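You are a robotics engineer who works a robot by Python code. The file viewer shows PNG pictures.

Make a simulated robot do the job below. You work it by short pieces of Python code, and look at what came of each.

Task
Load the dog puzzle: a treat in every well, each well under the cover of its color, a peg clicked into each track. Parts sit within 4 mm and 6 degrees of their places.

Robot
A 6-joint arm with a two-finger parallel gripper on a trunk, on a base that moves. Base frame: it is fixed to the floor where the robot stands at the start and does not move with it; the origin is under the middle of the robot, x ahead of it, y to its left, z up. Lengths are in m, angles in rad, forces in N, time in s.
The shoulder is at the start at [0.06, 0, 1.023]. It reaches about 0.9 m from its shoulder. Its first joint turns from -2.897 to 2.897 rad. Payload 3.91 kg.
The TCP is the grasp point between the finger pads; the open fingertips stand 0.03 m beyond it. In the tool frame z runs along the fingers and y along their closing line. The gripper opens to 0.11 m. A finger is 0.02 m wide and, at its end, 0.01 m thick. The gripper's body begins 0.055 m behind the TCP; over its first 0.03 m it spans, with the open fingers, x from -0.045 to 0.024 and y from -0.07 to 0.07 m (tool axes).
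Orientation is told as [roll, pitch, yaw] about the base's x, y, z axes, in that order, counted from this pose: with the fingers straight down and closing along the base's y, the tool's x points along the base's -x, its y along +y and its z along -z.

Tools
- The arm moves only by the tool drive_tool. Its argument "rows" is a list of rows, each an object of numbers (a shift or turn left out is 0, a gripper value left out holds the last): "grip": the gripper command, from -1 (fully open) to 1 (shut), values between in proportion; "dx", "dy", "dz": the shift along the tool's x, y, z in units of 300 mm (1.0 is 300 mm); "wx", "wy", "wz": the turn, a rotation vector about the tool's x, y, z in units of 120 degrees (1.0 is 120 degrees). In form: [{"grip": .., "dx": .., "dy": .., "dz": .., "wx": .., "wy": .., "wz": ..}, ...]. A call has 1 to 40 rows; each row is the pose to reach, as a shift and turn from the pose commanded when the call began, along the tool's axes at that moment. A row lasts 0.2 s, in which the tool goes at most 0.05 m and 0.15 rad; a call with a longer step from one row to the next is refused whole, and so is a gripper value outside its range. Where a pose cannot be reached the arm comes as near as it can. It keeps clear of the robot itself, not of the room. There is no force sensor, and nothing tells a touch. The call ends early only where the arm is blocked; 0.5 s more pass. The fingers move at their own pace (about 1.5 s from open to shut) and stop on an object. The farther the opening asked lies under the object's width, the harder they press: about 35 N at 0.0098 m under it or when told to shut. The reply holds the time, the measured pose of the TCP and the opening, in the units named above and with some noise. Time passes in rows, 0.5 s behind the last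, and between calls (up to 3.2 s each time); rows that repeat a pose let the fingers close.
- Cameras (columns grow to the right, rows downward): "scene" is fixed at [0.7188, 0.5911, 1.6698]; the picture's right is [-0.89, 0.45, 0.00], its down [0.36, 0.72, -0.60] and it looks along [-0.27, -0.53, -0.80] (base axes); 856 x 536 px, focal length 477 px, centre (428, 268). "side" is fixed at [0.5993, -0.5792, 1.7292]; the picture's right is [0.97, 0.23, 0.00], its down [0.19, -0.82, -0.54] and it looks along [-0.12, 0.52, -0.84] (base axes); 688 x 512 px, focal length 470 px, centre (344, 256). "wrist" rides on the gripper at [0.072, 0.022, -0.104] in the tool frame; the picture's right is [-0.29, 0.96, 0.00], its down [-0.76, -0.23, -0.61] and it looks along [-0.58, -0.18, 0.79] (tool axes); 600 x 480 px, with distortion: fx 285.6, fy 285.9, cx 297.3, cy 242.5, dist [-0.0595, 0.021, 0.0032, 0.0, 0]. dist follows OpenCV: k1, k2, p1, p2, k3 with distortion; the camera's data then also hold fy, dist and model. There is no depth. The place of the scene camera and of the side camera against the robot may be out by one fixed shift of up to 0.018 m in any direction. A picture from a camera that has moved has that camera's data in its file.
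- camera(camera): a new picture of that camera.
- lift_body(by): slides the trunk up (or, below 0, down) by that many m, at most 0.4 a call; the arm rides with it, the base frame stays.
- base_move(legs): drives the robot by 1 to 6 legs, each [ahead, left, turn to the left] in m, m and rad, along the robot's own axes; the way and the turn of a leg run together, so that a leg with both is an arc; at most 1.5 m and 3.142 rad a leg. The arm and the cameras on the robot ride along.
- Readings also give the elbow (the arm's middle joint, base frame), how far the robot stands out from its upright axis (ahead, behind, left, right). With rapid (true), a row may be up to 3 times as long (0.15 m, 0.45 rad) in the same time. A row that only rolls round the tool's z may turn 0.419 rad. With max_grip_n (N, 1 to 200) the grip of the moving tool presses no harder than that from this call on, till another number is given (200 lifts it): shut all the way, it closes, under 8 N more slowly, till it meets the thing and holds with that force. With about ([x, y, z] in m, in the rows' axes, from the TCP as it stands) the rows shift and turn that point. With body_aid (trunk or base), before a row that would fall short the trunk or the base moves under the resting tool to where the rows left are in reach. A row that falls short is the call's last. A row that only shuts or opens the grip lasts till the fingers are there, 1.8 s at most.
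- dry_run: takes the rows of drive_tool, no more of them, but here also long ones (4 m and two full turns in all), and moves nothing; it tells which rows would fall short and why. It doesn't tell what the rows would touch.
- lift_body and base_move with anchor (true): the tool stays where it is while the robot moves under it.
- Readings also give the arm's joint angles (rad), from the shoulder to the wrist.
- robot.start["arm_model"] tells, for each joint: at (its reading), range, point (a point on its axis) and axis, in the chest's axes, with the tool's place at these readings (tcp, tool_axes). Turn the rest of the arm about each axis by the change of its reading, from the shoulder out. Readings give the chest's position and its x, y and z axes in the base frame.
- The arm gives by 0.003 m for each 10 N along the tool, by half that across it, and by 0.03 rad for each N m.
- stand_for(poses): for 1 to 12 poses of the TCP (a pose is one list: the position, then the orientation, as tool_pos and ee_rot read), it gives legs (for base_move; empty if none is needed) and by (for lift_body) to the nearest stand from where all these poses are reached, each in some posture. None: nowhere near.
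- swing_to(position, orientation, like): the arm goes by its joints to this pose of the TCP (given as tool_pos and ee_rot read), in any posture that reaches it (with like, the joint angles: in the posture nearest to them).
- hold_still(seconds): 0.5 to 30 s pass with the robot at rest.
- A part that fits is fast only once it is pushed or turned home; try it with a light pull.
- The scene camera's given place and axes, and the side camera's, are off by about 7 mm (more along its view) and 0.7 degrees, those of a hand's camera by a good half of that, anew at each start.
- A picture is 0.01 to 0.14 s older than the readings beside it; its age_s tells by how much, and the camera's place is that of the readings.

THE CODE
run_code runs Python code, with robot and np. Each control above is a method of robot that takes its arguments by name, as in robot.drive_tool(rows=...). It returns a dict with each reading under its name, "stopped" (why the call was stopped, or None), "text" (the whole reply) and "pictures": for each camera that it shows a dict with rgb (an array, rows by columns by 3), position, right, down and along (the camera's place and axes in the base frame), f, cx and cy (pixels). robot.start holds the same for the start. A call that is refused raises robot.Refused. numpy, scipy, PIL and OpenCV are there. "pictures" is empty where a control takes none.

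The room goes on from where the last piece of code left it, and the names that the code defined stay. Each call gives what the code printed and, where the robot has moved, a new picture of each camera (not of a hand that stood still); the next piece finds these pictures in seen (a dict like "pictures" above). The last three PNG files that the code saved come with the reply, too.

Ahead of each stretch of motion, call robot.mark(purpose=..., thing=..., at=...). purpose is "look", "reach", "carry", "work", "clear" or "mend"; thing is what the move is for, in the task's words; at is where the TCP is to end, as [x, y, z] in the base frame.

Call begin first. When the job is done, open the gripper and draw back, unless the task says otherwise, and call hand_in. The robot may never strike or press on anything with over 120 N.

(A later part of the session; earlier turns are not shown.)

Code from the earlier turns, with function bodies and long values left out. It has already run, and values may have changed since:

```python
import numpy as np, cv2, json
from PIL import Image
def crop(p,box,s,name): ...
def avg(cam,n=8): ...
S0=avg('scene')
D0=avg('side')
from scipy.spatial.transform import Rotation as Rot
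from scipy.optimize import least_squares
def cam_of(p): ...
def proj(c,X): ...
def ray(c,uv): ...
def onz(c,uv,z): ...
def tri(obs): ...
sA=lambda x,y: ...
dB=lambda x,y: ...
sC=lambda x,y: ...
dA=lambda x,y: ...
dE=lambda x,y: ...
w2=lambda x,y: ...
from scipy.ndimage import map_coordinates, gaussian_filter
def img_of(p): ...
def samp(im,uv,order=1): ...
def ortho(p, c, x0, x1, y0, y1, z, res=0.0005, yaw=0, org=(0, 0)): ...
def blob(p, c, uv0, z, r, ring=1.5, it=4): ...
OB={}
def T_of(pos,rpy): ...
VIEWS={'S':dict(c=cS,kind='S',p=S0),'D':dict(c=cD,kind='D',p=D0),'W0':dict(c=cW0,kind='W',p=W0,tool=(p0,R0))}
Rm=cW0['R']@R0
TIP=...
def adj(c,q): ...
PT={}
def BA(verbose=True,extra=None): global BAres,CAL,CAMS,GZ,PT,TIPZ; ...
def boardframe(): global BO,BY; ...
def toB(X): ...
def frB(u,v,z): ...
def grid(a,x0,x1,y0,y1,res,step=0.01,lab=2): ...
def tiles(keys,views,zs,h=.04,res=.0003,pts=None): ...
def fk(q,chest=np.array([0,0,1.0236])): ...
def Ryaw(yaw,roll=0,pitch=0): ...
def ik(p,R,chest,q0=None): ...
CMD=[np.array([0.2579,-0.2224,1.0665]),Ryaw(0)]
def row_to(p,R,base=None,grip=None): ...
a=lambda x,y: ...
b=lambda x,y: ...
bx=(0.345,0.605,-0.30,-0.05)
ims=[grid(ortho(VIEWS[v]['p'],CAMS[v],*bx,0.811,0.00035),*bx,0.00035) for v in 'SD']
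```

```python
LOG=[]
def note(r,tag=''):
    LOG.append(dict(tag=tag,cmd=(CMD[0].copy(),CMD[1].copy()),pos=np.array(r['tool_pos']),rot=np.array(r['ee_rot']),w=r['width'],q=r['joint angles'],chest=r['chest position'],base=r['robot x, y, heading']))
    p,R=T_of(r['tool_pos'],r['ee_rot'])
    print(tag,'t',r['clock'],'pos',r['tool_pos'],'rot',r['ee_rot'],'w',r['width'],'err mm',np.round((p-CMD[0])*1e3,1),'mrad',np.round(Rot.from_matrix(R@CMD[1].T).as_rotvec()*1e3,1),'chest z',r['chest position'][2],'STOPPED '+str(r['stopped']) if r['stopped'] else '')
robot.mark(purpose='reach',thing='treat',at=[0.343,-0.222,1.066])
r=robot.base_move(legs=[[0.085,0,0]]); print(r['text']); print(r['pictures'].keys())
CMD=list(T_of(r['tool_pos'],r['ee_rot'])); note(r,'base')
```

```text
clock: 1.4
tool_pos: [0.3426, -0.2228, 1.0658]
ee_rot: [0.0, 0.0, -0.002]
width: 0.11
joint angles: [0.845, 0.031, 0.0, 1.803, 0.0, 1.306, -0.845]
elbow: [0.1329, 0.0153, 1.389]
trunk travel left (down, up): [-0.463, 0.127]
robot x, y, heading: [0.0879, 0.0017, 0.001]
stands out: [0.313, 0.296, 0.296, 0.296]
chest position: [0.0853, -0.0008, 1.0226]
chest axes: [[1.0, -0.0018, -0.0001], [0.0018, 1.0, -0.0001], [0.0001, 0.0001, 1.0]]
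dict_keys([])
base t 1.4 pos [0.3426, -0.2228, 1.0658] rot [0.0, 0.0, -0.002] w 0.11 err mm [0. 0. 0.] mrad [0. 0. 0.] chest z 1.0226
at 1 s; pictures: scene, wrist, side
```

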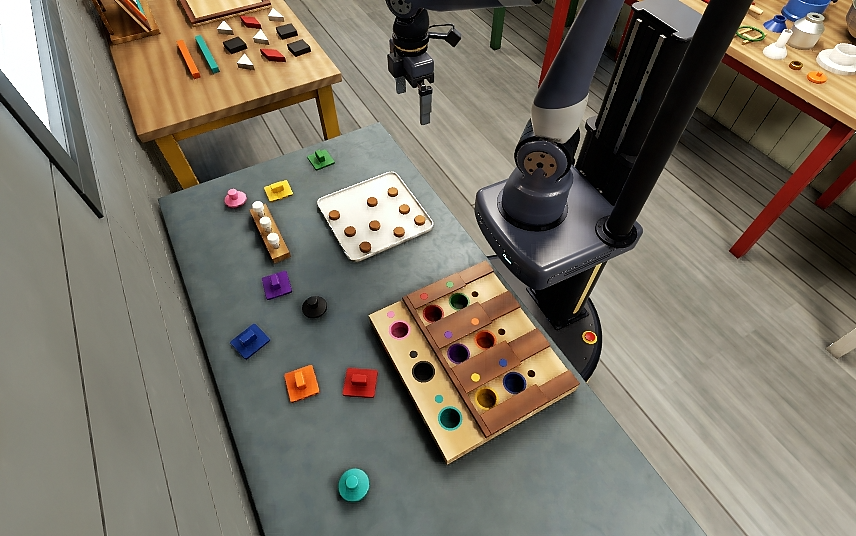

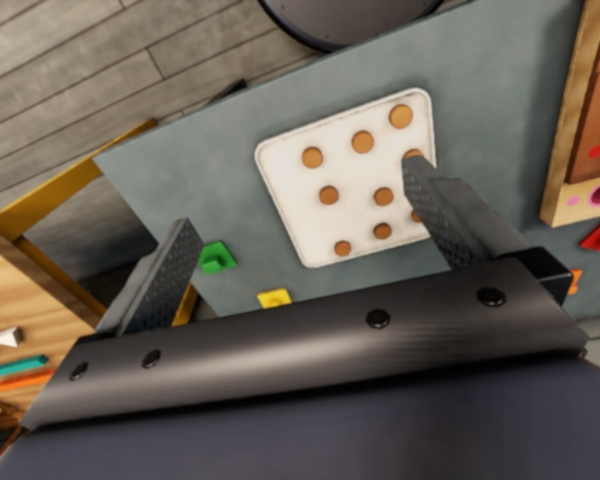

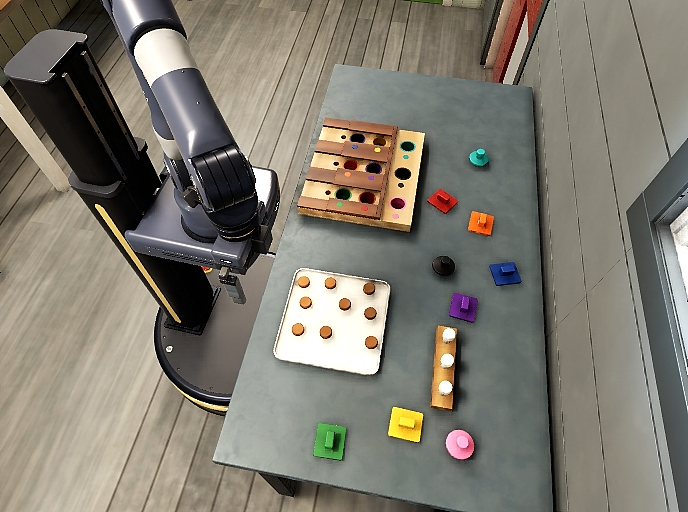

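```python
from scipy.spatial import ConvexHull
def addview(name,n=3):
    p=avg('wrist',n); p.pop('L'); c=cam_of(p)
    R=(Rm.T@c['R']).T; tp=c['C']-R@Cm0
    VIEWS[name]=dict(c=c,kind='W',p=p,tool=(tp,R)); CAMS[name]=adj(c,CAL[12:18])
    print(name,'tool from cam',tp,'-read',np.round((tp-LOG[-1]['pos'])*1e3,1),'-cmd',np.round((tp-CMD[0])*1e3,1),'rot-cmd',np.round(Rot.from_matrix(R@CMD[1].T).as_rotvec()*1e3,1))
    return p
Cm0=np.array([0.0724,0.0215,-0.1046])
def hull_pts(c,X,circs,n=48):
    th=np.linspace(0,2*np.pi,n,endpoint=False); P=np.vstack([X+np.stack([r*np.cos(th),r*np.sin(th),0*th+dz],-1) for r,dz in circs])
    uv=proj(c,P); h=ConvexHull(uv).vertices; t=uv[np.roll(h,-1)]-uv[np.roll(h,1)]
    t1=uv[np.roll(h,-1)]-uv[h]; t0=uv[h]-uv[np.roll(h,1)]; t=t1/np.linalg.norm(t1,axis=1)[:,None]+t0/np.linalg.norm(t0,axis=1)[:,None]
    nrm=np.stack([t[:,1],-t[:,0]],-1); nrm/=np.linalg.norm(nrm,axis=1)[:,None]
    return h,uv[h],nrm,P[h]
def edge_off(im,uv,nrm,wv,rng,sign=1):
    s=np.arange(-rng,rng+.01,.25); pr=samp(im,uv[:,None]+nrm[:,None]*s[None,:,None],1)@np.array(wv,float)
    g=np.gradient(gaussian_filter(pr,(0,2.5),mode='nearest'),axis=1)*sign; j=np.clip(np.argmax(g,1),1,len(s)-2); i=np.arange(len(uv))
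    a,b,cc=g[i,j-1],g[i,j],g[i,j+1]; d=np.clip(.5*(a-cc)/(a-2*b+cc-1e-9),-1,1)
    return s[j]+d*.25,b*4
def fit_cyl(p,c,X,circs,wv=(0,0,1),rngs=(6,3,2),mask=None,sign=1):
    im=img_of(p); X=np.array(X,float); dr=0
    for rng in rngs:
        h,uv,nr,P=hull_pts(c,X,[(r+dr,dz) for r,dz in circs]); off,g=edge_off(im,uv,nr,wv,rng,sign); tgt=uv+nr*off[:,None]
        ok=g>.35*np.percentile(g,75)
        if mask is not None: ok&=mask(P-X)
        rad=(P-X)*[1,1,0]; rad/=np.linalg.norm(rad,axis=1)[:,None]
        s=least_squares(lambda q:np.sum((proj(c,P+[q[0],q[1],0]+rad*q[2])-tgt)*nr,1)[ok],[0,0,0],loss='soft_l1',f_scale=.3,x_scale=1e-3)
        X[:2]+=s.x[:2]; dr+=s.x[2]
    return X,dr,np.sqrt(np.mean(s.fun**2)),ok.mean()
def obs_treats(v,ks,sig,verbose=True):
    for k in ks:
        X,dr,e,f=fit_cyl(VIEWS[v]['p'],CAMS[v],PT[k],[(.0125,0),(.0125,-TH)],rngs=(6,3,2) if v[0]=='W' else (2,1.5))
        if verbose: print(v,k,np.round((X-PT[k])[:2]*1e3,1),'dr %.2f rms %.2f f %.2f'%(dr*1e3,e,f))
        OB[v,k]=(proj(CAMS[v],X),sig)
TH=.010
def obs_dots(v,ks,sig=.3,r=.0073):
    for k in ks:
        u0=proj(CAMS[v],PT[k]); u,rr,e=blob(VIEWS[v]['p'],CAMS[v],u0,PT[k][2],r); print(v,k,np.round(u-u0,2),'r %.2f e %.2f'%(rr*1e3,e*1e3)); OB[v,k]=(u,sig)
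addview('W1')
for v in 'SD': obs_treats(v,['t%d'%i for i in range(9)],.25,False)
obs_treats('W0',['t2','t3','t4','t5','t6','t7'],.4); OB.pop(('W0','t8'))
obs_treats('W1',['t0','t3','t4','t5','t6','t7','t8'],.4); obs_dots('W1',['dot_pink'])
BA()
```

```text
W1 tool from cam [ 0.343  -0.2227  1.0656] -read [ 0.4  0.1 -0.2] -cmd [ 0.4  0.1 -0.2] rot-cmd [-0.9  0.1  2.3]
W0 t2 [2.5 0.4] dr -0.32 rms 0.17 f 0.94
W0 t3 [2.4 0.5] dr 0.07 rms 0.21 f 1.00
W0 t4 [2.6 1.1] dr -0.26 rms 0.25 f 1.00
W0 t5 [3.4 0.8] dr -0.34 rms 0.16 f 1.00
W0 t6 [2.5 0.4] dr 0.04 rms 0.21 f 1.00
W0 t7 [3.1 0.4] dr -0.21 rms 0.27 f 1.00
W1 t0 [0.7 0.4] dr 0.41 rms 0.17 f 1.00
W1 t3 [1.8 0.9] dr 0.45 rms 0.11 f 1.00
W1 t4 [1.3 1.4] dr 0.01 rms 0.21 f 1.00
W1 t5 [2.  1.5] dr -0.14 rms 0.25 f 1.00
W1 t6 [1.9 1. ] dr 0.39 rms 0.18 f 1.00
W1 t7 [2.2 1.3] dr 0.14 rms 0.24 f 1.00
W1 t8 [2.5 1.4] dr -0.19 rms 0.19 f 1.00
W1 dot_pink [ 0.09 -1.13] r 7.36 e 0.08
rms 0.48537386895606255 S [ 0.0098 -0.0091  0.0124  0.0138  0.0059  0.0082] D [-0.0124  0.0043 -0.0073  0.0013 -0.0018  0.007 ]
W [ 0.0028 -0.0037  0.0071 -0.0003 -0.0045  0.0034] +- [0.0006 0.0013 0.0017 0.0033 0.0034 0.0033] tip [-0.0013 -0.0005]
{'floor': np.float64(0.8294), 'knob': np.float64(0.8345), 'lip': np.float64(0.8401), 'peg': np.float64(0.8502), 'tab': np.float64(0.8251), 'treat': np.float64(0.8149)} sd z 0.003169802527612264 sd pt [0.0026 0.0032 0.0031]
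S 45 px rms 0.19  []
D 45 px rms 0.21  []
W0 12 px rms 0.19 [ 0.1752  0.1976 -0.2709 -0.3502  0.2052  1.1106] []
W1 8 px rms 0.09 [-0.1175 -0.1608  0.2689  0.6906 -0.289  -1.4533] []
at 1 s; pictures: none, as the robot has not moved
```

```python
def G(w): return float(np.clip(1-2*w/.11,-1,1))
GRIP=[-1.0]
def plan(pts,R1=None,blend=.04,vmax=.22,slow0=(0,.1),slow1=(0,.1),rot=(0,1),w=None,wr=(0,1),acc=.45,start=None):
    p0_,R0_=start or CMD; R1=R0_ if R1 is None else R1
    P=[np.array(p0_,float)]+[np.array(p,float) for p in pts]; bl=[blend]*len(P) if np.isscalar(blend) else [0]+list(blend)+[0]
    D=[P[0]]
    for i in range(1,len(P)-1):
        a,b=P[i-1]-P[i],P[i+1]-P[i]; la,lb=np.linalg.norm(a),np.linalg.norm(b)
        ba,bb=(bl[i],bl[i]) if np.isscalar(bl[i]) else bl[i]
        A=P[i]+a/la*min(ba,la*(1 if i==1 else .5)); B=P[i]+b/lb*min(bb,lb*(1 if i==len(P)-2 else .5))
        for t in np.linspace(0,1,25): D.append((1-t)**2*A+2*t*(1-t)*P[i]+t*t*B)
    D.append(P[-1]); D=np.array(D); s=np.r_[0,np.cumsum(np.linalg.norm(np.diff(D,axis=0),axis=1))]; L=max(s[-1],1e-5)
    S=np.linspace(0,L,400); Q=np.stack([np.interp(S,s,D[:,k]) for k in range(3)],-1); ds=S[1]
    rv=Rot.from_matrix(R1@R0_.T).as_rotvec(); ang=np.linalg.norm(rv)
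    def ramp(a,b):
        t=np.clip((S/L-a)/(b-a),0,1); e=.2
        return np.where(t<e,t*t/(2*e*(1-e)),np.where(t>1-e,1-(1-t)**2/(2*e*(1-e)),(t-e/2)/(1-e)))
    fr=ramp(*rot); v=np.full(400,float(vmax)); v=np.minimum(v,.70/(ang*np.gradient(fr,ds)+1e-9))
    v[S<slow0[0]]=np.minimum(v[S<slow0[0]],slow0[1]); v[S>L-slow1[0]]=np.minimum(v[S>L-slow1[0]],slow1[1])
    v[0]=v[-1]=.01
    for i in range(1,400): v[i]=min(v[i],np.sqrt(v[i-1]**2+2*acc*ds))
    for i in range(398,-1,-1): v[i]=min(v[i],np.sqrt(v[i+1]**2+2*acc*ds))
    T=np.r_[0,np.cumsum(ds/((v[1:]+v[:-1])/2))]; N=max(1,int(np.ceil(T[-1]/.2))); out=[]
    fw=np.clip((S/L-wr[0])/(wr[1]-wr[0]),0,1)
    for t in np.linspace(0,T[-1],N+1)[1:]:
        g=None
        if w is not None: g=G(w) if np.interp(t,T,fw)>0 else None
        out.append((np.array([np.interp(t,T,Q[:,k]) for k in range(3)]),Rot.from_rotvec(rv*np.interp(t,T,fr)).as_matrix()@R0_,g))
    return out
def run(seq,tag='',dry=False,**kw):
    global CMD
    rows=[row_to(p,R,grip=g) for p,R,g in seq]
    if dry:
        r=robot.dry_run(rows=rows); print(tag,len(rows),r['text'][:300]); return r
    r=robot.drive_tool(rows=rows,**kw); CMD=[seq[-1][0].copy(),seq[-1][1].copy()]; note(r,tag+'(%d)'%len(rows))
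    if r['stopped'] or 'short' in r['text']: print(r['text']); raise RuntimeError('stopped')
    return r
def grip(w,tag='grip',**kw): return run([(CMD[0],CMD[1],G(w))],tag,**kw)
def up(p,dz): return np.array(p,float)+[0,0,dz]
CMD=[np.array([.3428,-.2227,1.0657]),Ryaw(-.001)]
tg=np.r_[PT['t8'][:2],.875]
robot.mark(purpose='reach',thing='treat',at=list(map(float,[*tg[:2],.837])))
r=run(plan([up(tg,.06),tg],Ryaw(BY),blend=.06,w=.04),'to t8'); print(r['text']); print(r['pictures'].keys())
addview('W2'); crop(VIEWS['W2']['p'],(0,0,600,480),2,'a.png')
```

```text
to t8(10) t 4.3 pos [0.5636, -0.2112, 0.8768] rot [0.002, -0.002, 0.034] w 0.04 err mm [ 0.7 -0.5  1.8] mrad [ 2.1 -1.9 -1. ] chest z 1.023 
clock: 4.3
tool_pos: [0.5636, -0.2112, 0.8768]
ee_rot: [0.002, -0.002, 0.034]
width: 0.04
joint angles: [0.471, 0.735, 0.0, 1.504, 0.005, 0.902, -0.51]
elbow: [0.3435, -0.1023, 1.313]
joints allow a turn about the tool's z of: [3.491, -2.443]
trunk travel left (down, up): [-0.463, 0.127]
robot x, y, heading: [0.0879, 0.0017, 0.001]
stands out: [0.534, 0.296, 0.296, 0.296]
chest position: [0.0855, -0.0009, 1.023]
chest axes: [[1.0, -0.0018, -0.0007], [0.0018, 1.0, 0.0001], [0.0007, -0.0001, 1.0]]
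dict_keys([])
W2 tool from cam [ 0.5632 -0.2108  0.876 ] -read [-0.4  0.4 -0.8] -cmd [ 0.3 -0.1  1. ] rot-cmd [ 2.  -3.  -0.4]
at 4 s; pictures: scene, wrist, side, a.png
```

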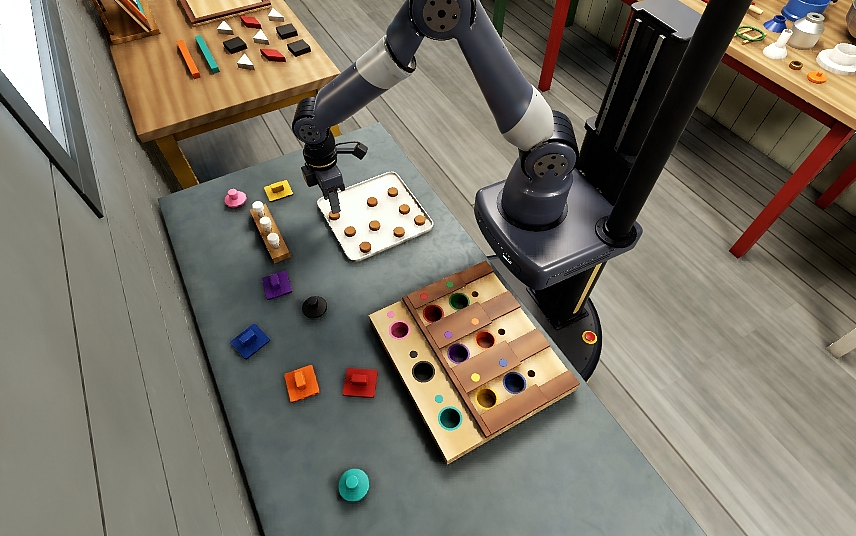

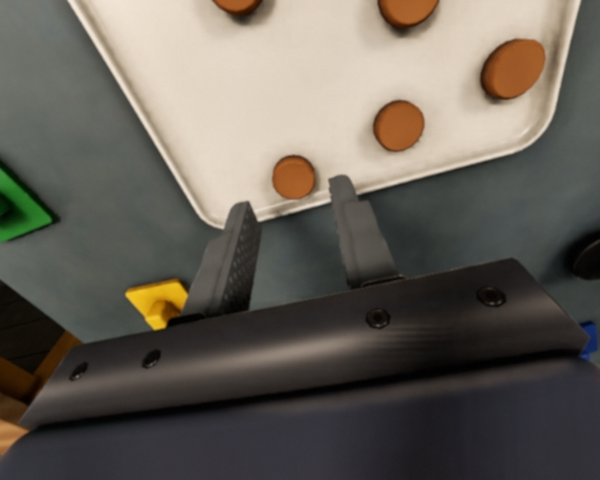

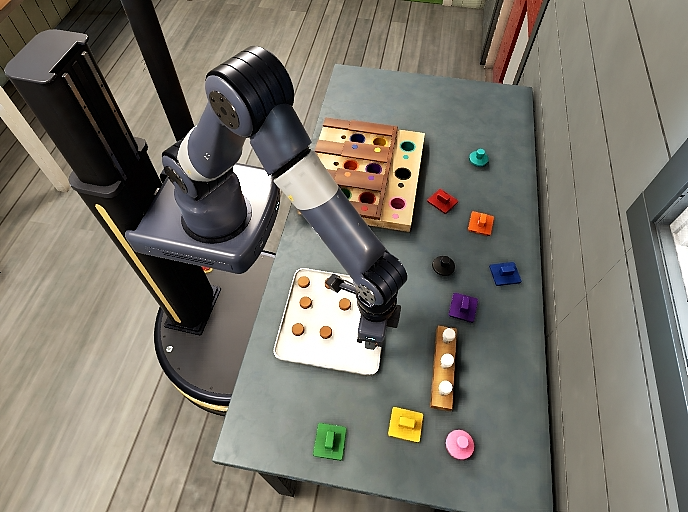

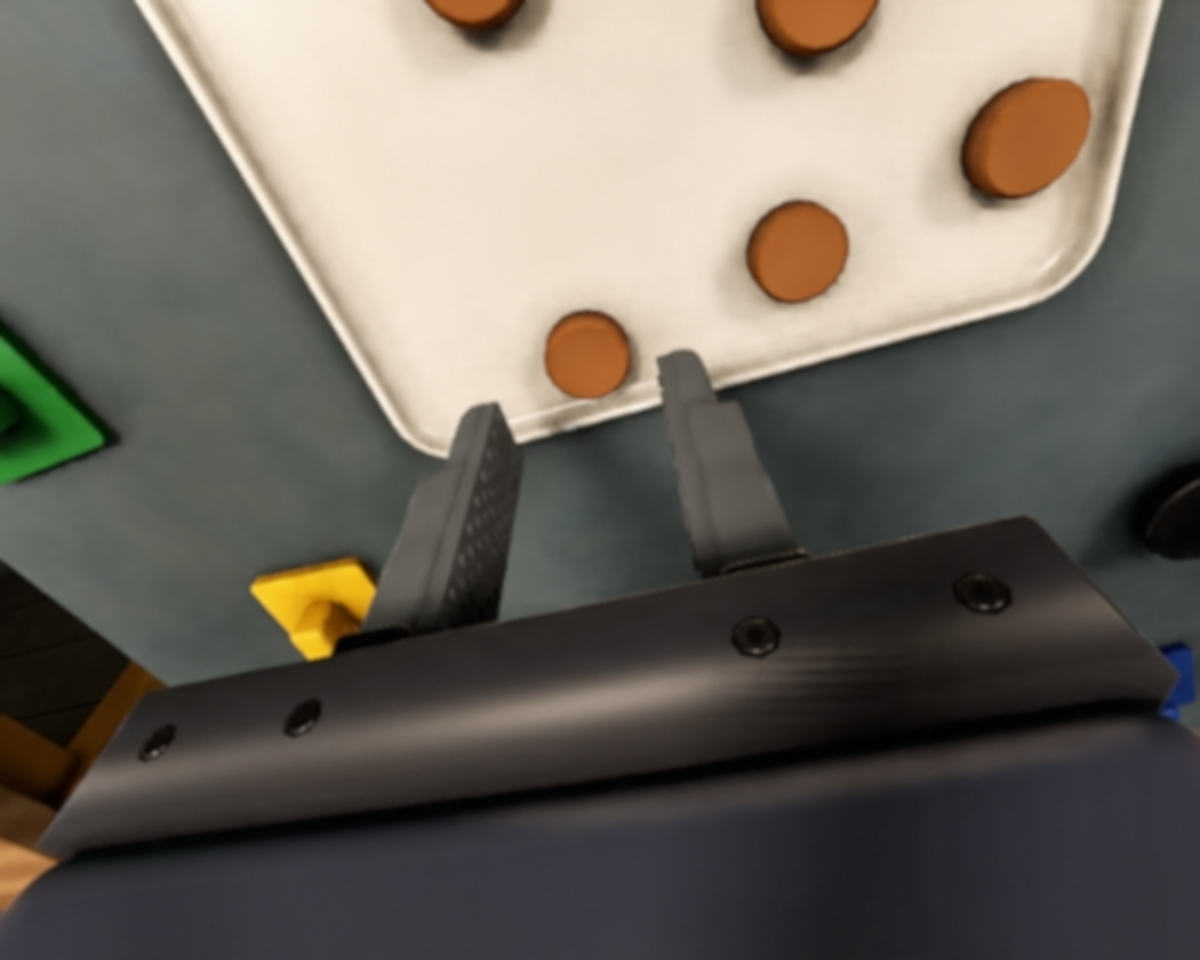

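```python
obs_treats('W2',['t8','t5','t2'],.5)
crop(VIEWS['W2']['p'],(210,140,390,260),7,'a.png')
p,R=VIEWS['W2']['tool']
for sy in(-1,1):
    for sx in(-1,1):
        X=p+R@np.array([sx*.0095,sy*.02,.029]); print(sx,sy,(proj(CAMS['W2'],X)-[210,140])*7)
BA(); print(PT['t8'])
```

```text
W2 t8 [1.  0.9] dr 0.32 rms 0.36 f 1.00
W2 t5 [ 0.9 -0. ] dr 0.31 rms 0.26 f 1.00
W2 t2 [ 0.9 -1.1] dr 0.10 rms 0.48 f 0.98
-1 -1 [360.1827 643.8086]
1 -1 [266.0025 436.5934]
-1 1 [868.8717 517.2453]
1 1 [809.9594 289.6867]
rms 0.4828163298340664 S [ 0.0101 -0.0063  0.0061  0.0139  0.006   0.009 ] D [-0.0105  0.0047 -0.0118  0.0012 -0.0013  0.0075]
W [ 0.0027 -0.0035  0.0069 -0.0014 -0.0051  0.0037] +- [0.0005 0.0013 0.0017 0.0026 0.0024 0.0027] tip [-0.0012 -0.0005]
{'floor': np.float64(0.8271), 'knob': np.float64(0.8321), 'lip': np.float64(0.8378), 'peg': np.float64(0.8478), 'tab': np.float64(0.8226), 'treat': np.float64(0.8124)} sd z 0.002409710054180757 sd pt [0.0015 0.0016 0.0024]
S 45 px rms 0.19  []
D 45 px rms 0.21  []
W0 12 px rms 0.19 [ 0.0699  0.169  -0.4159 -0.3972  0.4468  1.4727] []
W1 8 px rms 0.07 [ 0.0357 -0.0728  0.2031  0.4545 -0.5479 -1.3414] []
W2 3 px rms 0.09 [-0.0576 -0.065   0.1849  0.3149  0.1257 -0.3276] []
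[ 0.5649 -0.2103  0.8124]
at 4 s; pictures: a.png
```

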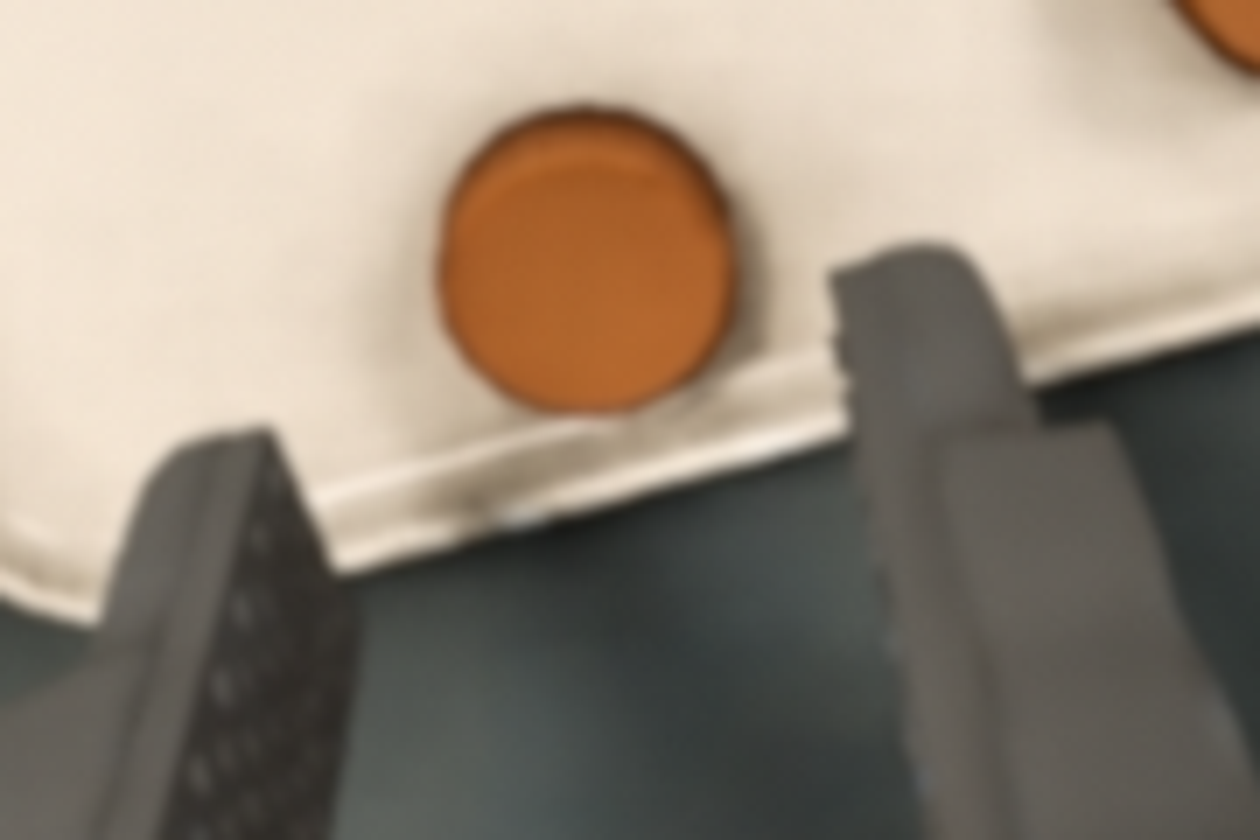

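```python
TIP+=[('W2',-1,-1,.04,(210+362/7,140+625/7),1.),('W2',1,-1,.04,(210+270/7,140+427/7),.7),('W2',1,1,.04,(210+830/7,140+272/7),.7)]
def tipprior(P,fi): return np.zeros(0)
import inspect
_ls=least_squares
def BA2(verbose=True,extra=None):
    global least_squares
    def ls(res,x0,**kw): return _ls(lambda x:np.r_[res(x),x[18]/.0003],x0,**kw)
    least_squares=ls
    try: BA(verbose,extra)
    finally: least_squares=_ls
BA2(); print(PT['t8'])
OFF=np.array([.0004,-.0002,.0012])   # measured minus commanded
tg=PT['t8']+[0,0,.03-.0065]-OFF
r=run(plan([tg],vmax=.08),'down')
r=grip(0,max_grip_n=12)
addview('W3'); crop(VIEWS['W3']['p'],(210,140,390,280),6,'a.png')
```

```text
rms 0.5486497912644029 S [ 0.0093 -0.0059  0.0065  0.0142  0.006   0.0084] D [-0.0104  0.0058 -0.0115  0.001  -0.0016  0.0071]
W [ 0.0022 -0.0034  0.0082 -0.0022 -0.0058  0.0031] +- [0.0004 0.0005 0.0007 0.0026 0.0024 0.0028] tip [-0.     -0.0005]
{'floor': np.float64(0.8261), 'knob': np.float64(0.8311), 'lip': np.float64(0.8368), 'peg': np.float64(0.8469), 'tab': np.float64(0.8217), 'treat': np.float64(0.8114)} sd z 0.0014347784570506086 sd pt [0.0015 0.0016 0.0014]
S 45 px rms 0.19  []
D 45 px rms 0.21  []
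W0 12 px rms 0.21 [ 0.1053  0.1314 -0.3796 -0.6194  0.462   1.4966] []
W1 8 px rms 0.08 [ 0.0458 -0.0814  0.2031  0.272  -0.5822 -1.51  ] []
W2 3 px rms 0.09 [-0.1053 -0.0175  0.1558  0.3278  0.1549 -0.3198] []
[ 0.5655 -0.2107  0.8114]
down(4) t 5.5 pos [0.5658, -0.2118, 0.8356] rot [0.002, -0.002, 0.034] w 0.04 err mm [ 0.7 -1.3  1.9] mrad [ 2.1 -1.9 -1. ] chest z 1.023 
grip(1) t 7.1 pos [0.5645, -0.2122, 0.8355] rot [0.002, 0.001, 0.034] w 0.0249 err mm [-0.6 -1.7  1.8] mrad [ 2.   1.1 -1. ] chest z 1.023 
W3 tool from cam [ 0.5648 -0.2119  0.8338] -read [ 0.3  0.3 -1.7] -cmd [-0.3 -1.4  0.1] rot-cmd [ 2.5  1.8 -1.4]
at 7 s; pictures: scene, wrist, side, a.png
```

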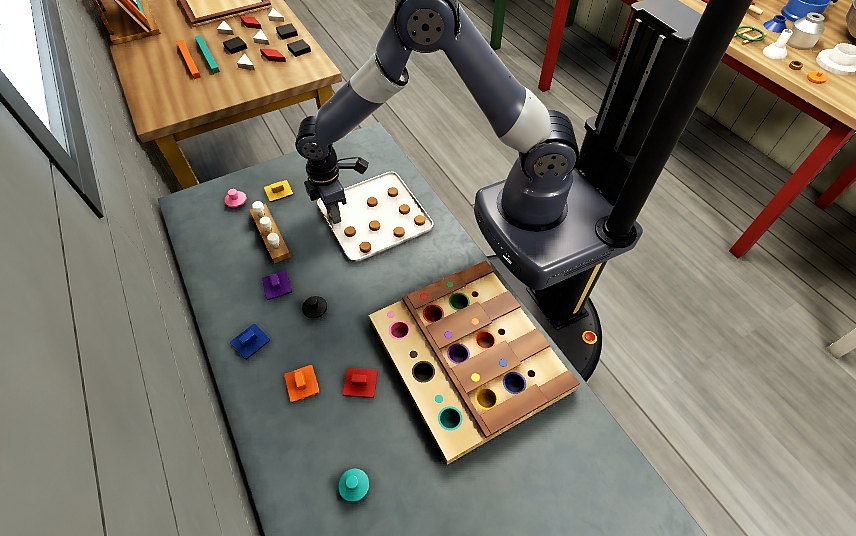

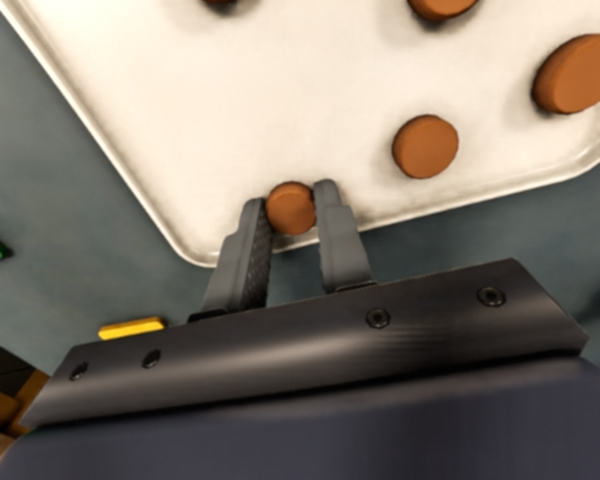

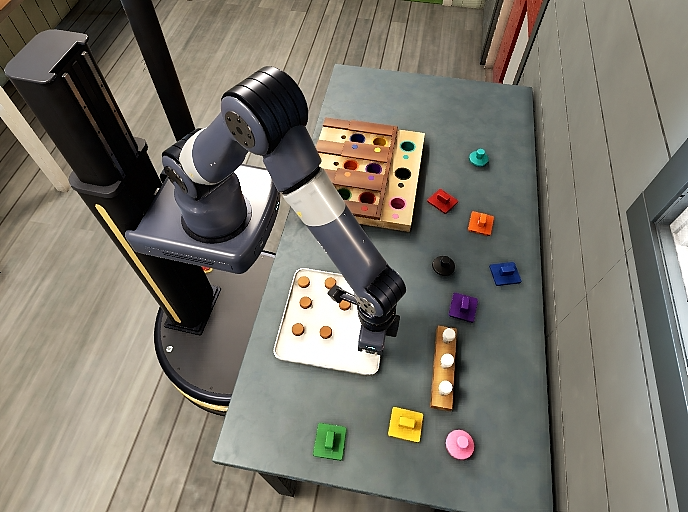

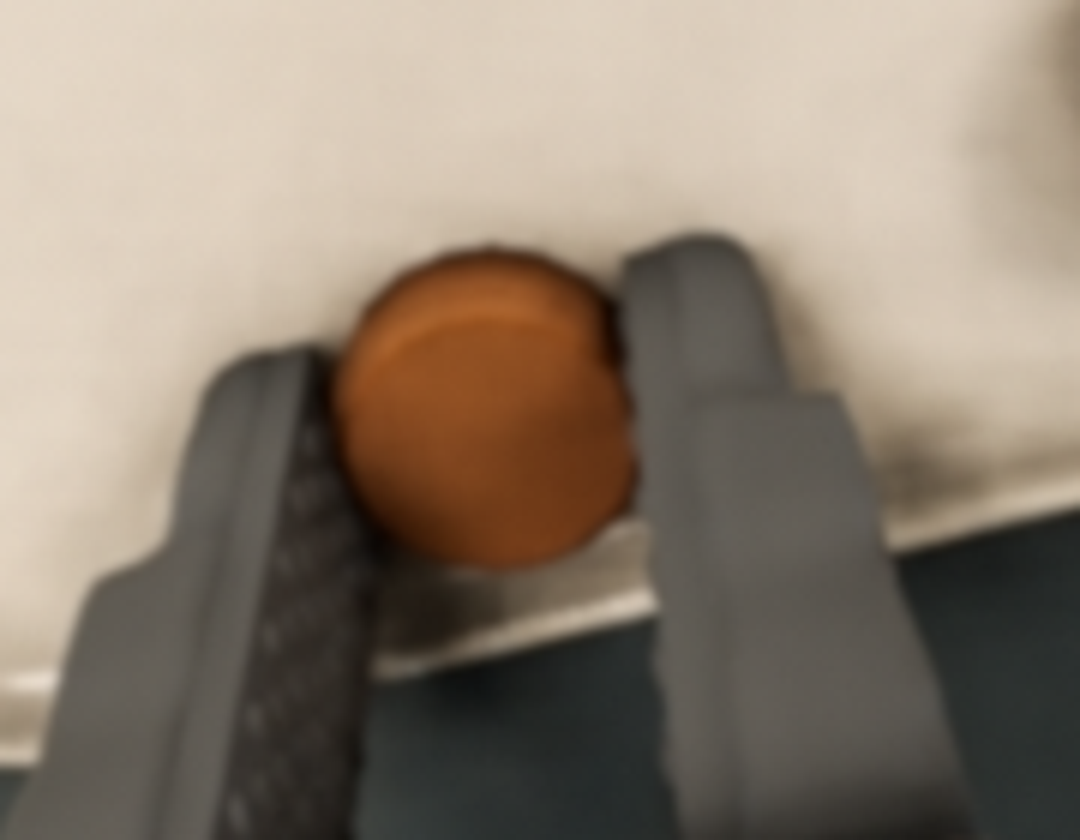

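```python
obs_treats('W3',['t5'],.5)
boardframe()
tg=np.r_[PT['w_pink'][:2],.885]
robot.mark(purpose='carry',thing='treat',at=list(map(float,[*tg[:2],.858])))
r=run(plan([np.r_[CMD[0][:2],.91],up(tg,.025),tg],blend=[(.06,.09),(.09,.025)]),'to pink')
addview('W4'); crop(VIEWS['W4']['p'],(0,0,600,300),2.4,'a.png')
```

```text
W3 t5 [-1.  -1.8] dr 0.36 rms 0.42 f 1.00
to pink(12) t 10.6 pos [0.5573, 0.152, 0.8849] rot [0.0, 0.002, 0.034] w 0.0249 err mm [ 1.4 -2.2 -0.1] mrad [-0.1  2.  -1. ] chest z 1.0217 
W4 tool from cam [0.5565 0.1517 0.886 ] -read [-0.8 -0.3  1.1] -cmd [ 0.6 -2.5  1. ] rot-cmd [-0.6  0.2 -1.6]
at 11 s; pictures: scene, wrist, side, a.png
```

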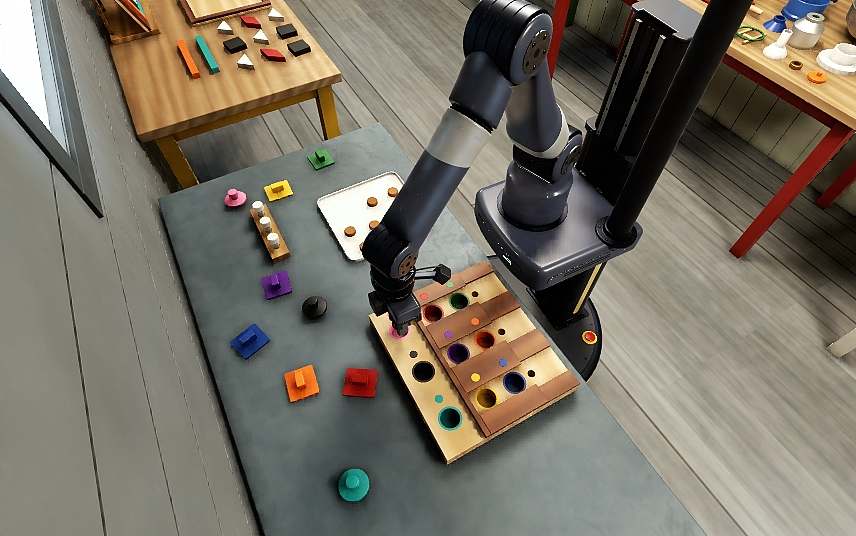

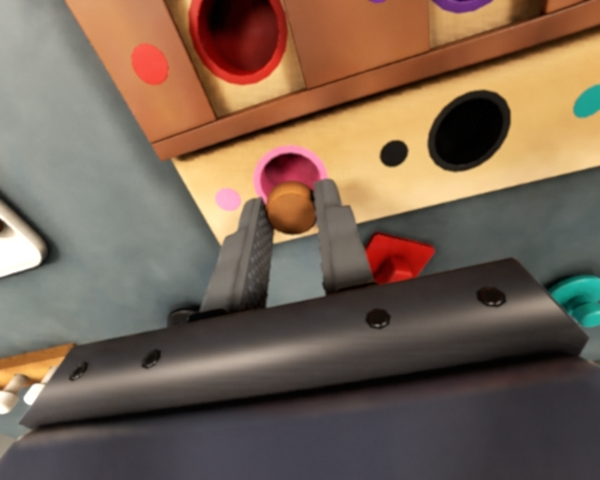

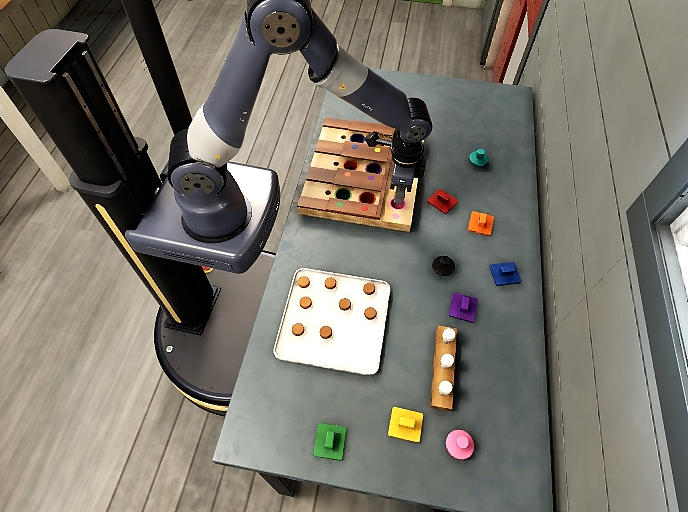

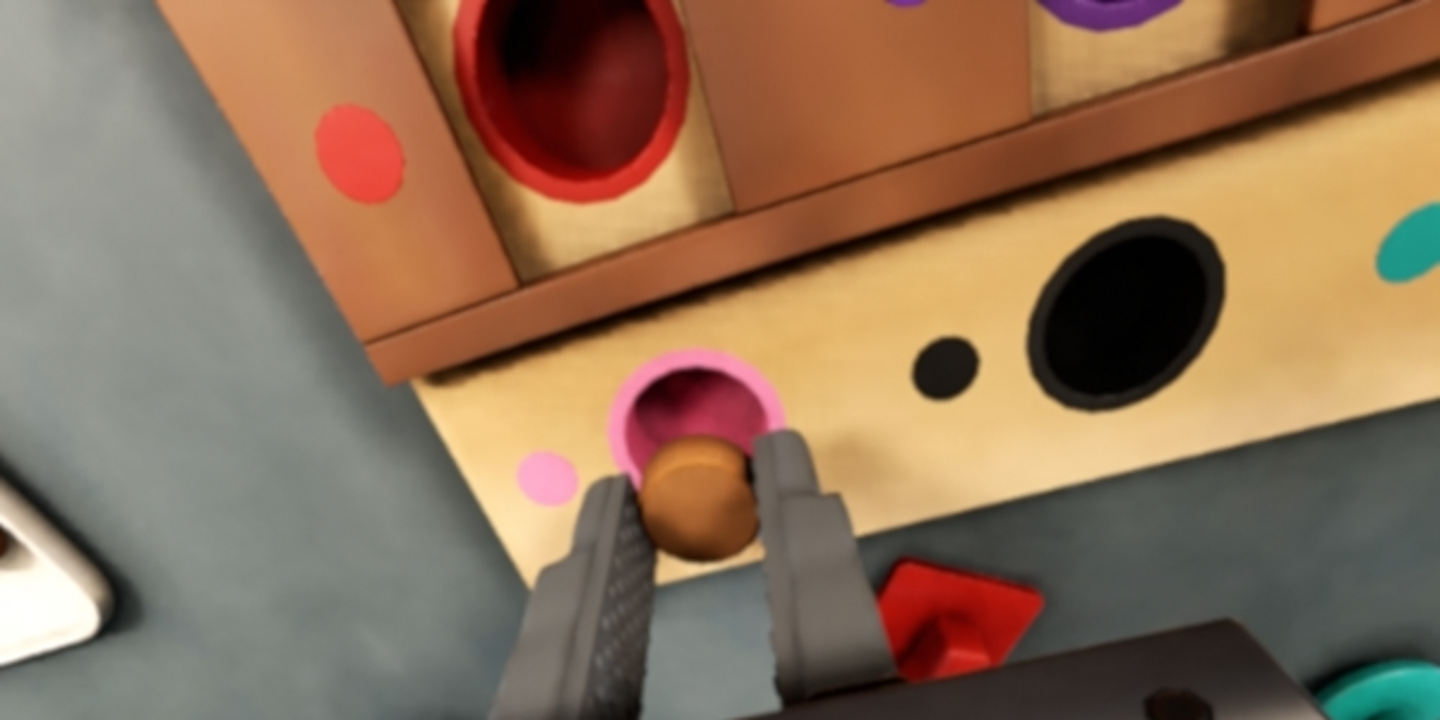

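```python
obs_dots('W4',['dot_red','dot_pink','dot_black'])
def ring(v,k,r=.0212,mask=None,rngs=(5,3,2),wv=None):
    # outer edge of a coloured ring against the wood
    im=img_of(VIEWS[v]['p']); c=CAMS[v]; X=PT[k]
    th=np.linspace(0,2*np.pi,48,endpoint=False); d=np.stack([np.cos(th),np.sin(th),0*th],-1)
    m=np.ones(48,bool) if mask is None else mask(d)
    ci=np.median(samp(im,proj(c,X+d[m]*(r-.0017))),0); co=np.median(samp(im,proj(c,X+d[m]*(r+.003))),0); w=(co-ci)/np.linalg.norm(co-ci)
    return fit_cyl(VIEWS[v]['p'],c,X,[(r,0)],wv=w,rngs=rngs,mask=mask)
def obs_ring(v,k,sig=.3,**kw):
    X,dr,e,f=ring(v,k,**kw); print(v,k,np.round((X-PT[k])[:2]*1e3,1),'dr %.2f rms %.2f f %.2f'%(dr*1e3,e,f)); OB[v,k]=(proj(CAMS[v],X),sig)
BA2(False)
obs_ring('W4','w_black'); obs_ring('W4','w_pink',.6,mask=lambda d:d[:,0]<0,rngs=(2,2))
BA2(); print(PT['w_pink'],PT['w_black'],boardframe())
def held(v,z):  # place of a thing's point in the tool frame
    pass
p,R=VIEWS['W4']['tool']; X,dr,e,f=fit_cyl(VIEWS['W4']['p'],CAMS['W4'],p+R@[0,0,.024],[(.0125,0),(.0125,-TH)],wv=(-1,0,1),rngs=(3,2)); print(R.T@(X-p),dr,e,f)
```

```text
W4 dot_red [-8.73  2.62] r 8.01 e 0.07
W4 dot_pink [-6.39  2.1 ] r 8.02 e 0.52
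W4 dot_black [-6.52  2.39] r 7.71 e 0.05
W4 w_black [-0.1  0. ] dr 0.33 rms 0.14 f 1.00
W4 w_pink [0.3 0. ] dr 0.76 rms 0.13 f 0.48
rms 0.5580337449139317 S [ 0.0069 -0.0092  0.0126  0.015   0.0047  0.006 ] D [-0.0121  0.0065 -0.0077  0.0011 -0.0025  0.0047]
W [ 0.0026 -0.0035  0.0083 -0.0018 -0.0033  0.0015] +- [0.0004 0.0005 0.0007 0.0023 0.002  0.0019] tip [-0.     -0.0005]
{'floor': np.float64(0.8277), 'knob': np.float64(0.8327), 'lip': np.float64(0.8384), 'peg': np.float64(0.8484), 'tab': np.float64(0.8233), 'treat': np.float64(0.813)} sd z 0.0009285568624148507 sd pt [0.0008 0.0008 0.0009]
S 45 px rms 0.19  []
D 45 px rms 0.21  []
W0 12 px rms 0.22 [ 0.3792  0.0849 -0.4615 -0.5222  0.0546  0.723 ] []
W1 8 px rms 0.08 [ 0.0759 -0.2859  0.1594 -0.0334 -0.6268 -1.966 ] []
W2 3 px rms 0.23 [-0.7346 -0.9323  0.1898 -0.0754  0.5503  0.144 ] []
W3 1 px rms 0.14 [ 0.2305  0.6583  0.3291  0.3639  0.0043 -0.2669] []
W4 5 px rms 0.05 [ 0.0122  0.4189 -0.236   0.2441  0.0409  0.4068] []
[0.5557 0.1508 0.8276] [0.5521 0.2509 0.8277] (array([0.3769, 0.2442]), np.float64(0.0357082627794264))
[-0.0004 -0.0003  0.024 ] -0.0007662901561655451 0.5021432660169667 0.7254901960784313
at 11 s; pictures: none, as the robot has not moved
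```

```python
tg=PT['w_pink']+[0,0,.032]-np.array([.001,-.0015,.0006])
r=run(plan([tg],vmax=.08),'down')
robot.mark(purpose='clear',thing='treat',at=list(map(float,tg)))
r=grip(.034)
addview('W5'); crop(VIEWS['W5']['p'],(150,100,450,300),4,'a.png')
```

```text
down(3) t 11.5 pos [0.556, 0.1501, 0.86] rot [0.0, 0.002, 0.034] w 0.0249 err mm [ 1.3 -2.2  1. ] mrad [-0.1  2.  -1. ] chest z 1.0219 
grip(1) t 12.5 pos [0.5561, 0.1503, 0.86] rot [0.0, 0.001, 0.034] w 0.0338 err mm [ 1.4 -2.   1. ] mrad [-0.  1. -1.] chest z 1.0218 
W5 tool from cam [0.5554 0.1509 0.8605] -read [-0.7  0.6  0.5] -cmd [ 0.7 -1.4  1.4] rot-cmd [-0.4 -3.5 -1.3]
at 13 s; pictures: scene, wrist, side, a.png
```

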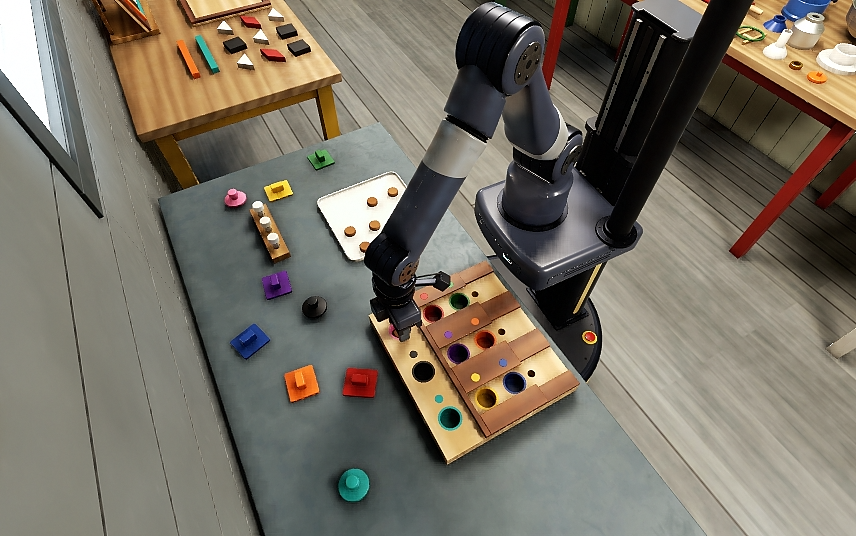

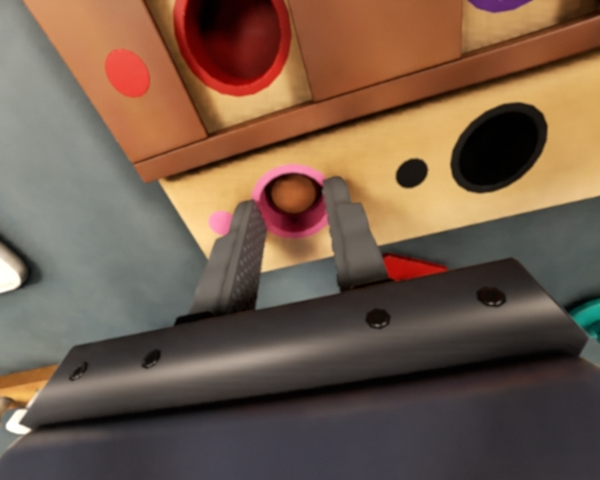

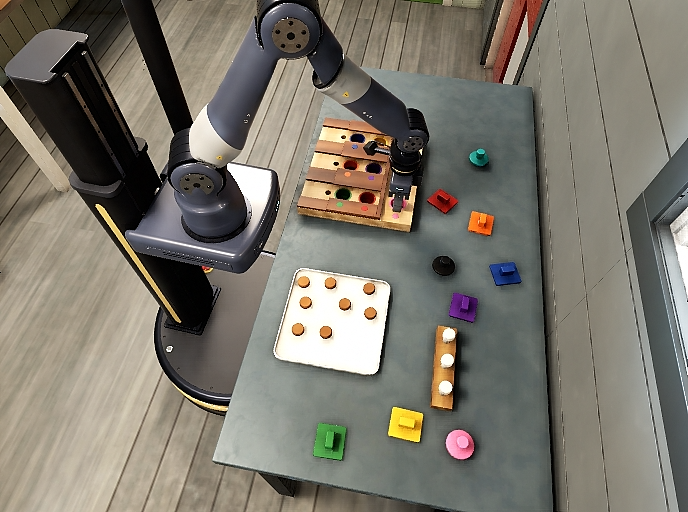

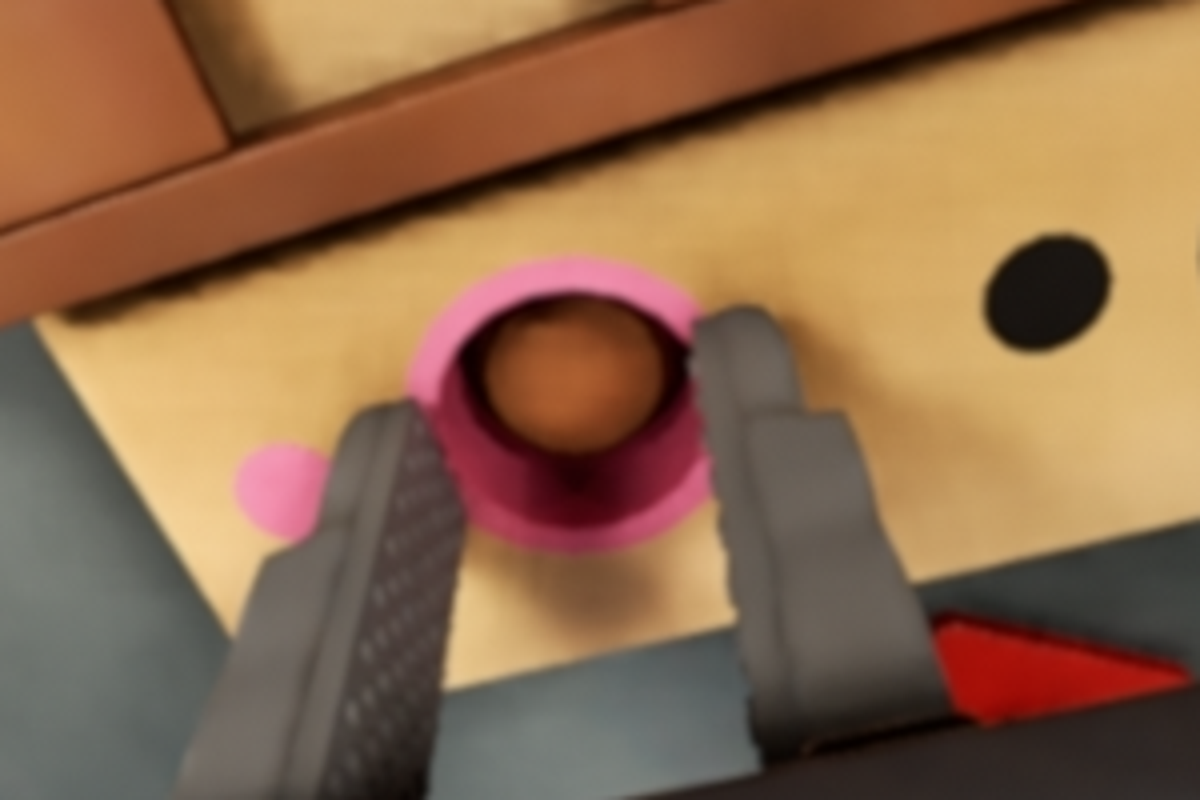

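```python
obs_dots('W5',['dot_red','dot_black'],r=.0078); obs_ring('W5','w_black')
BA2(False); boardframe()
OFF=np.array([.0008,-.0008,.0012])
def arch(tg,R1=None,zc=.905,w=None,wr=(.2,.8),rot=(.08,.9),v0=.012,v1=.018,slow1=(.015,.06),vmax=.22,via=[]):
    a=CMD[0]; tg=np.array(tg,float); za=max(zc,a[2]); 
    pts=([np.r_[a[:2],zc]] if a[2]<zc-.003 else [])+list(via)+[np.r_[tg[:2],zc],tg]
    bl=([(zc-a[2]-v0,.08)] if a[2]<zc-.003 else [])+[.1]*len(via)+[(.08,max(zc-tg[2]-v1,.003))]
    return plan(pts,R1,blend=bl,w=w,wr=wr,rot=rot,slow1=slow1,vmax=vmax)
NV=[5]
def view():
    NV[0]+=1; n='W%d'%NV[0]; addview(n); return n
tg=PT['t0']+[0,-.001,.03-.0065]-OFF
robot.mark(purpose='reach',thing='treat',at=list(map(float,tg)))
r=run(arch(tg,Ryaw(BY),v1=.025),'to t0')
v=view(); crop(VIEWS[v]['p'],(150,100,450,300),4,'a.png')
p,R=VIEWS[v]['tool']; X,dr,e,f=fit_cyl(VIEWS[v]['p'],CAMS[v],PT['t0'],[(.0125,0),(.0125,-TH)],rngs=(4,2),mask=lambda d:abs(d[:,1])<.010); print(R.T@(X-p),dr,e,f)
```

```text
W5 dot_red [2.68 0.34] r 7.88 e 0.05
W5 dot_black [0.9  0.21] r 7.63 e 0.04
W5 w_black [0.2 0.3] dr 0.29 rms 0.16 f 1.00
to t0(12) t 15.9 pos [0.3867, -0.1056, 0.835] rot [0.0, 0.002, 0.034] w 0.034 err mm [-0.   0.3 -0. ] mrad [-0.1  2.  -1.5] chest z 1.0223 
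W6 tool from cam [ 0.3864 -0.1061  0.835 ] -read [-0.3 -0.5  0. ] -cmd [-0.4 -0.2  0. ] rot-cmd [-0.4  0.9 -2.4]
[-0.0004 -0.0003  0.0223] 0.00011598533676398365 0.19451074958355583 0.52
at 16 s; pictures: scene, wrist, side, a.png
```

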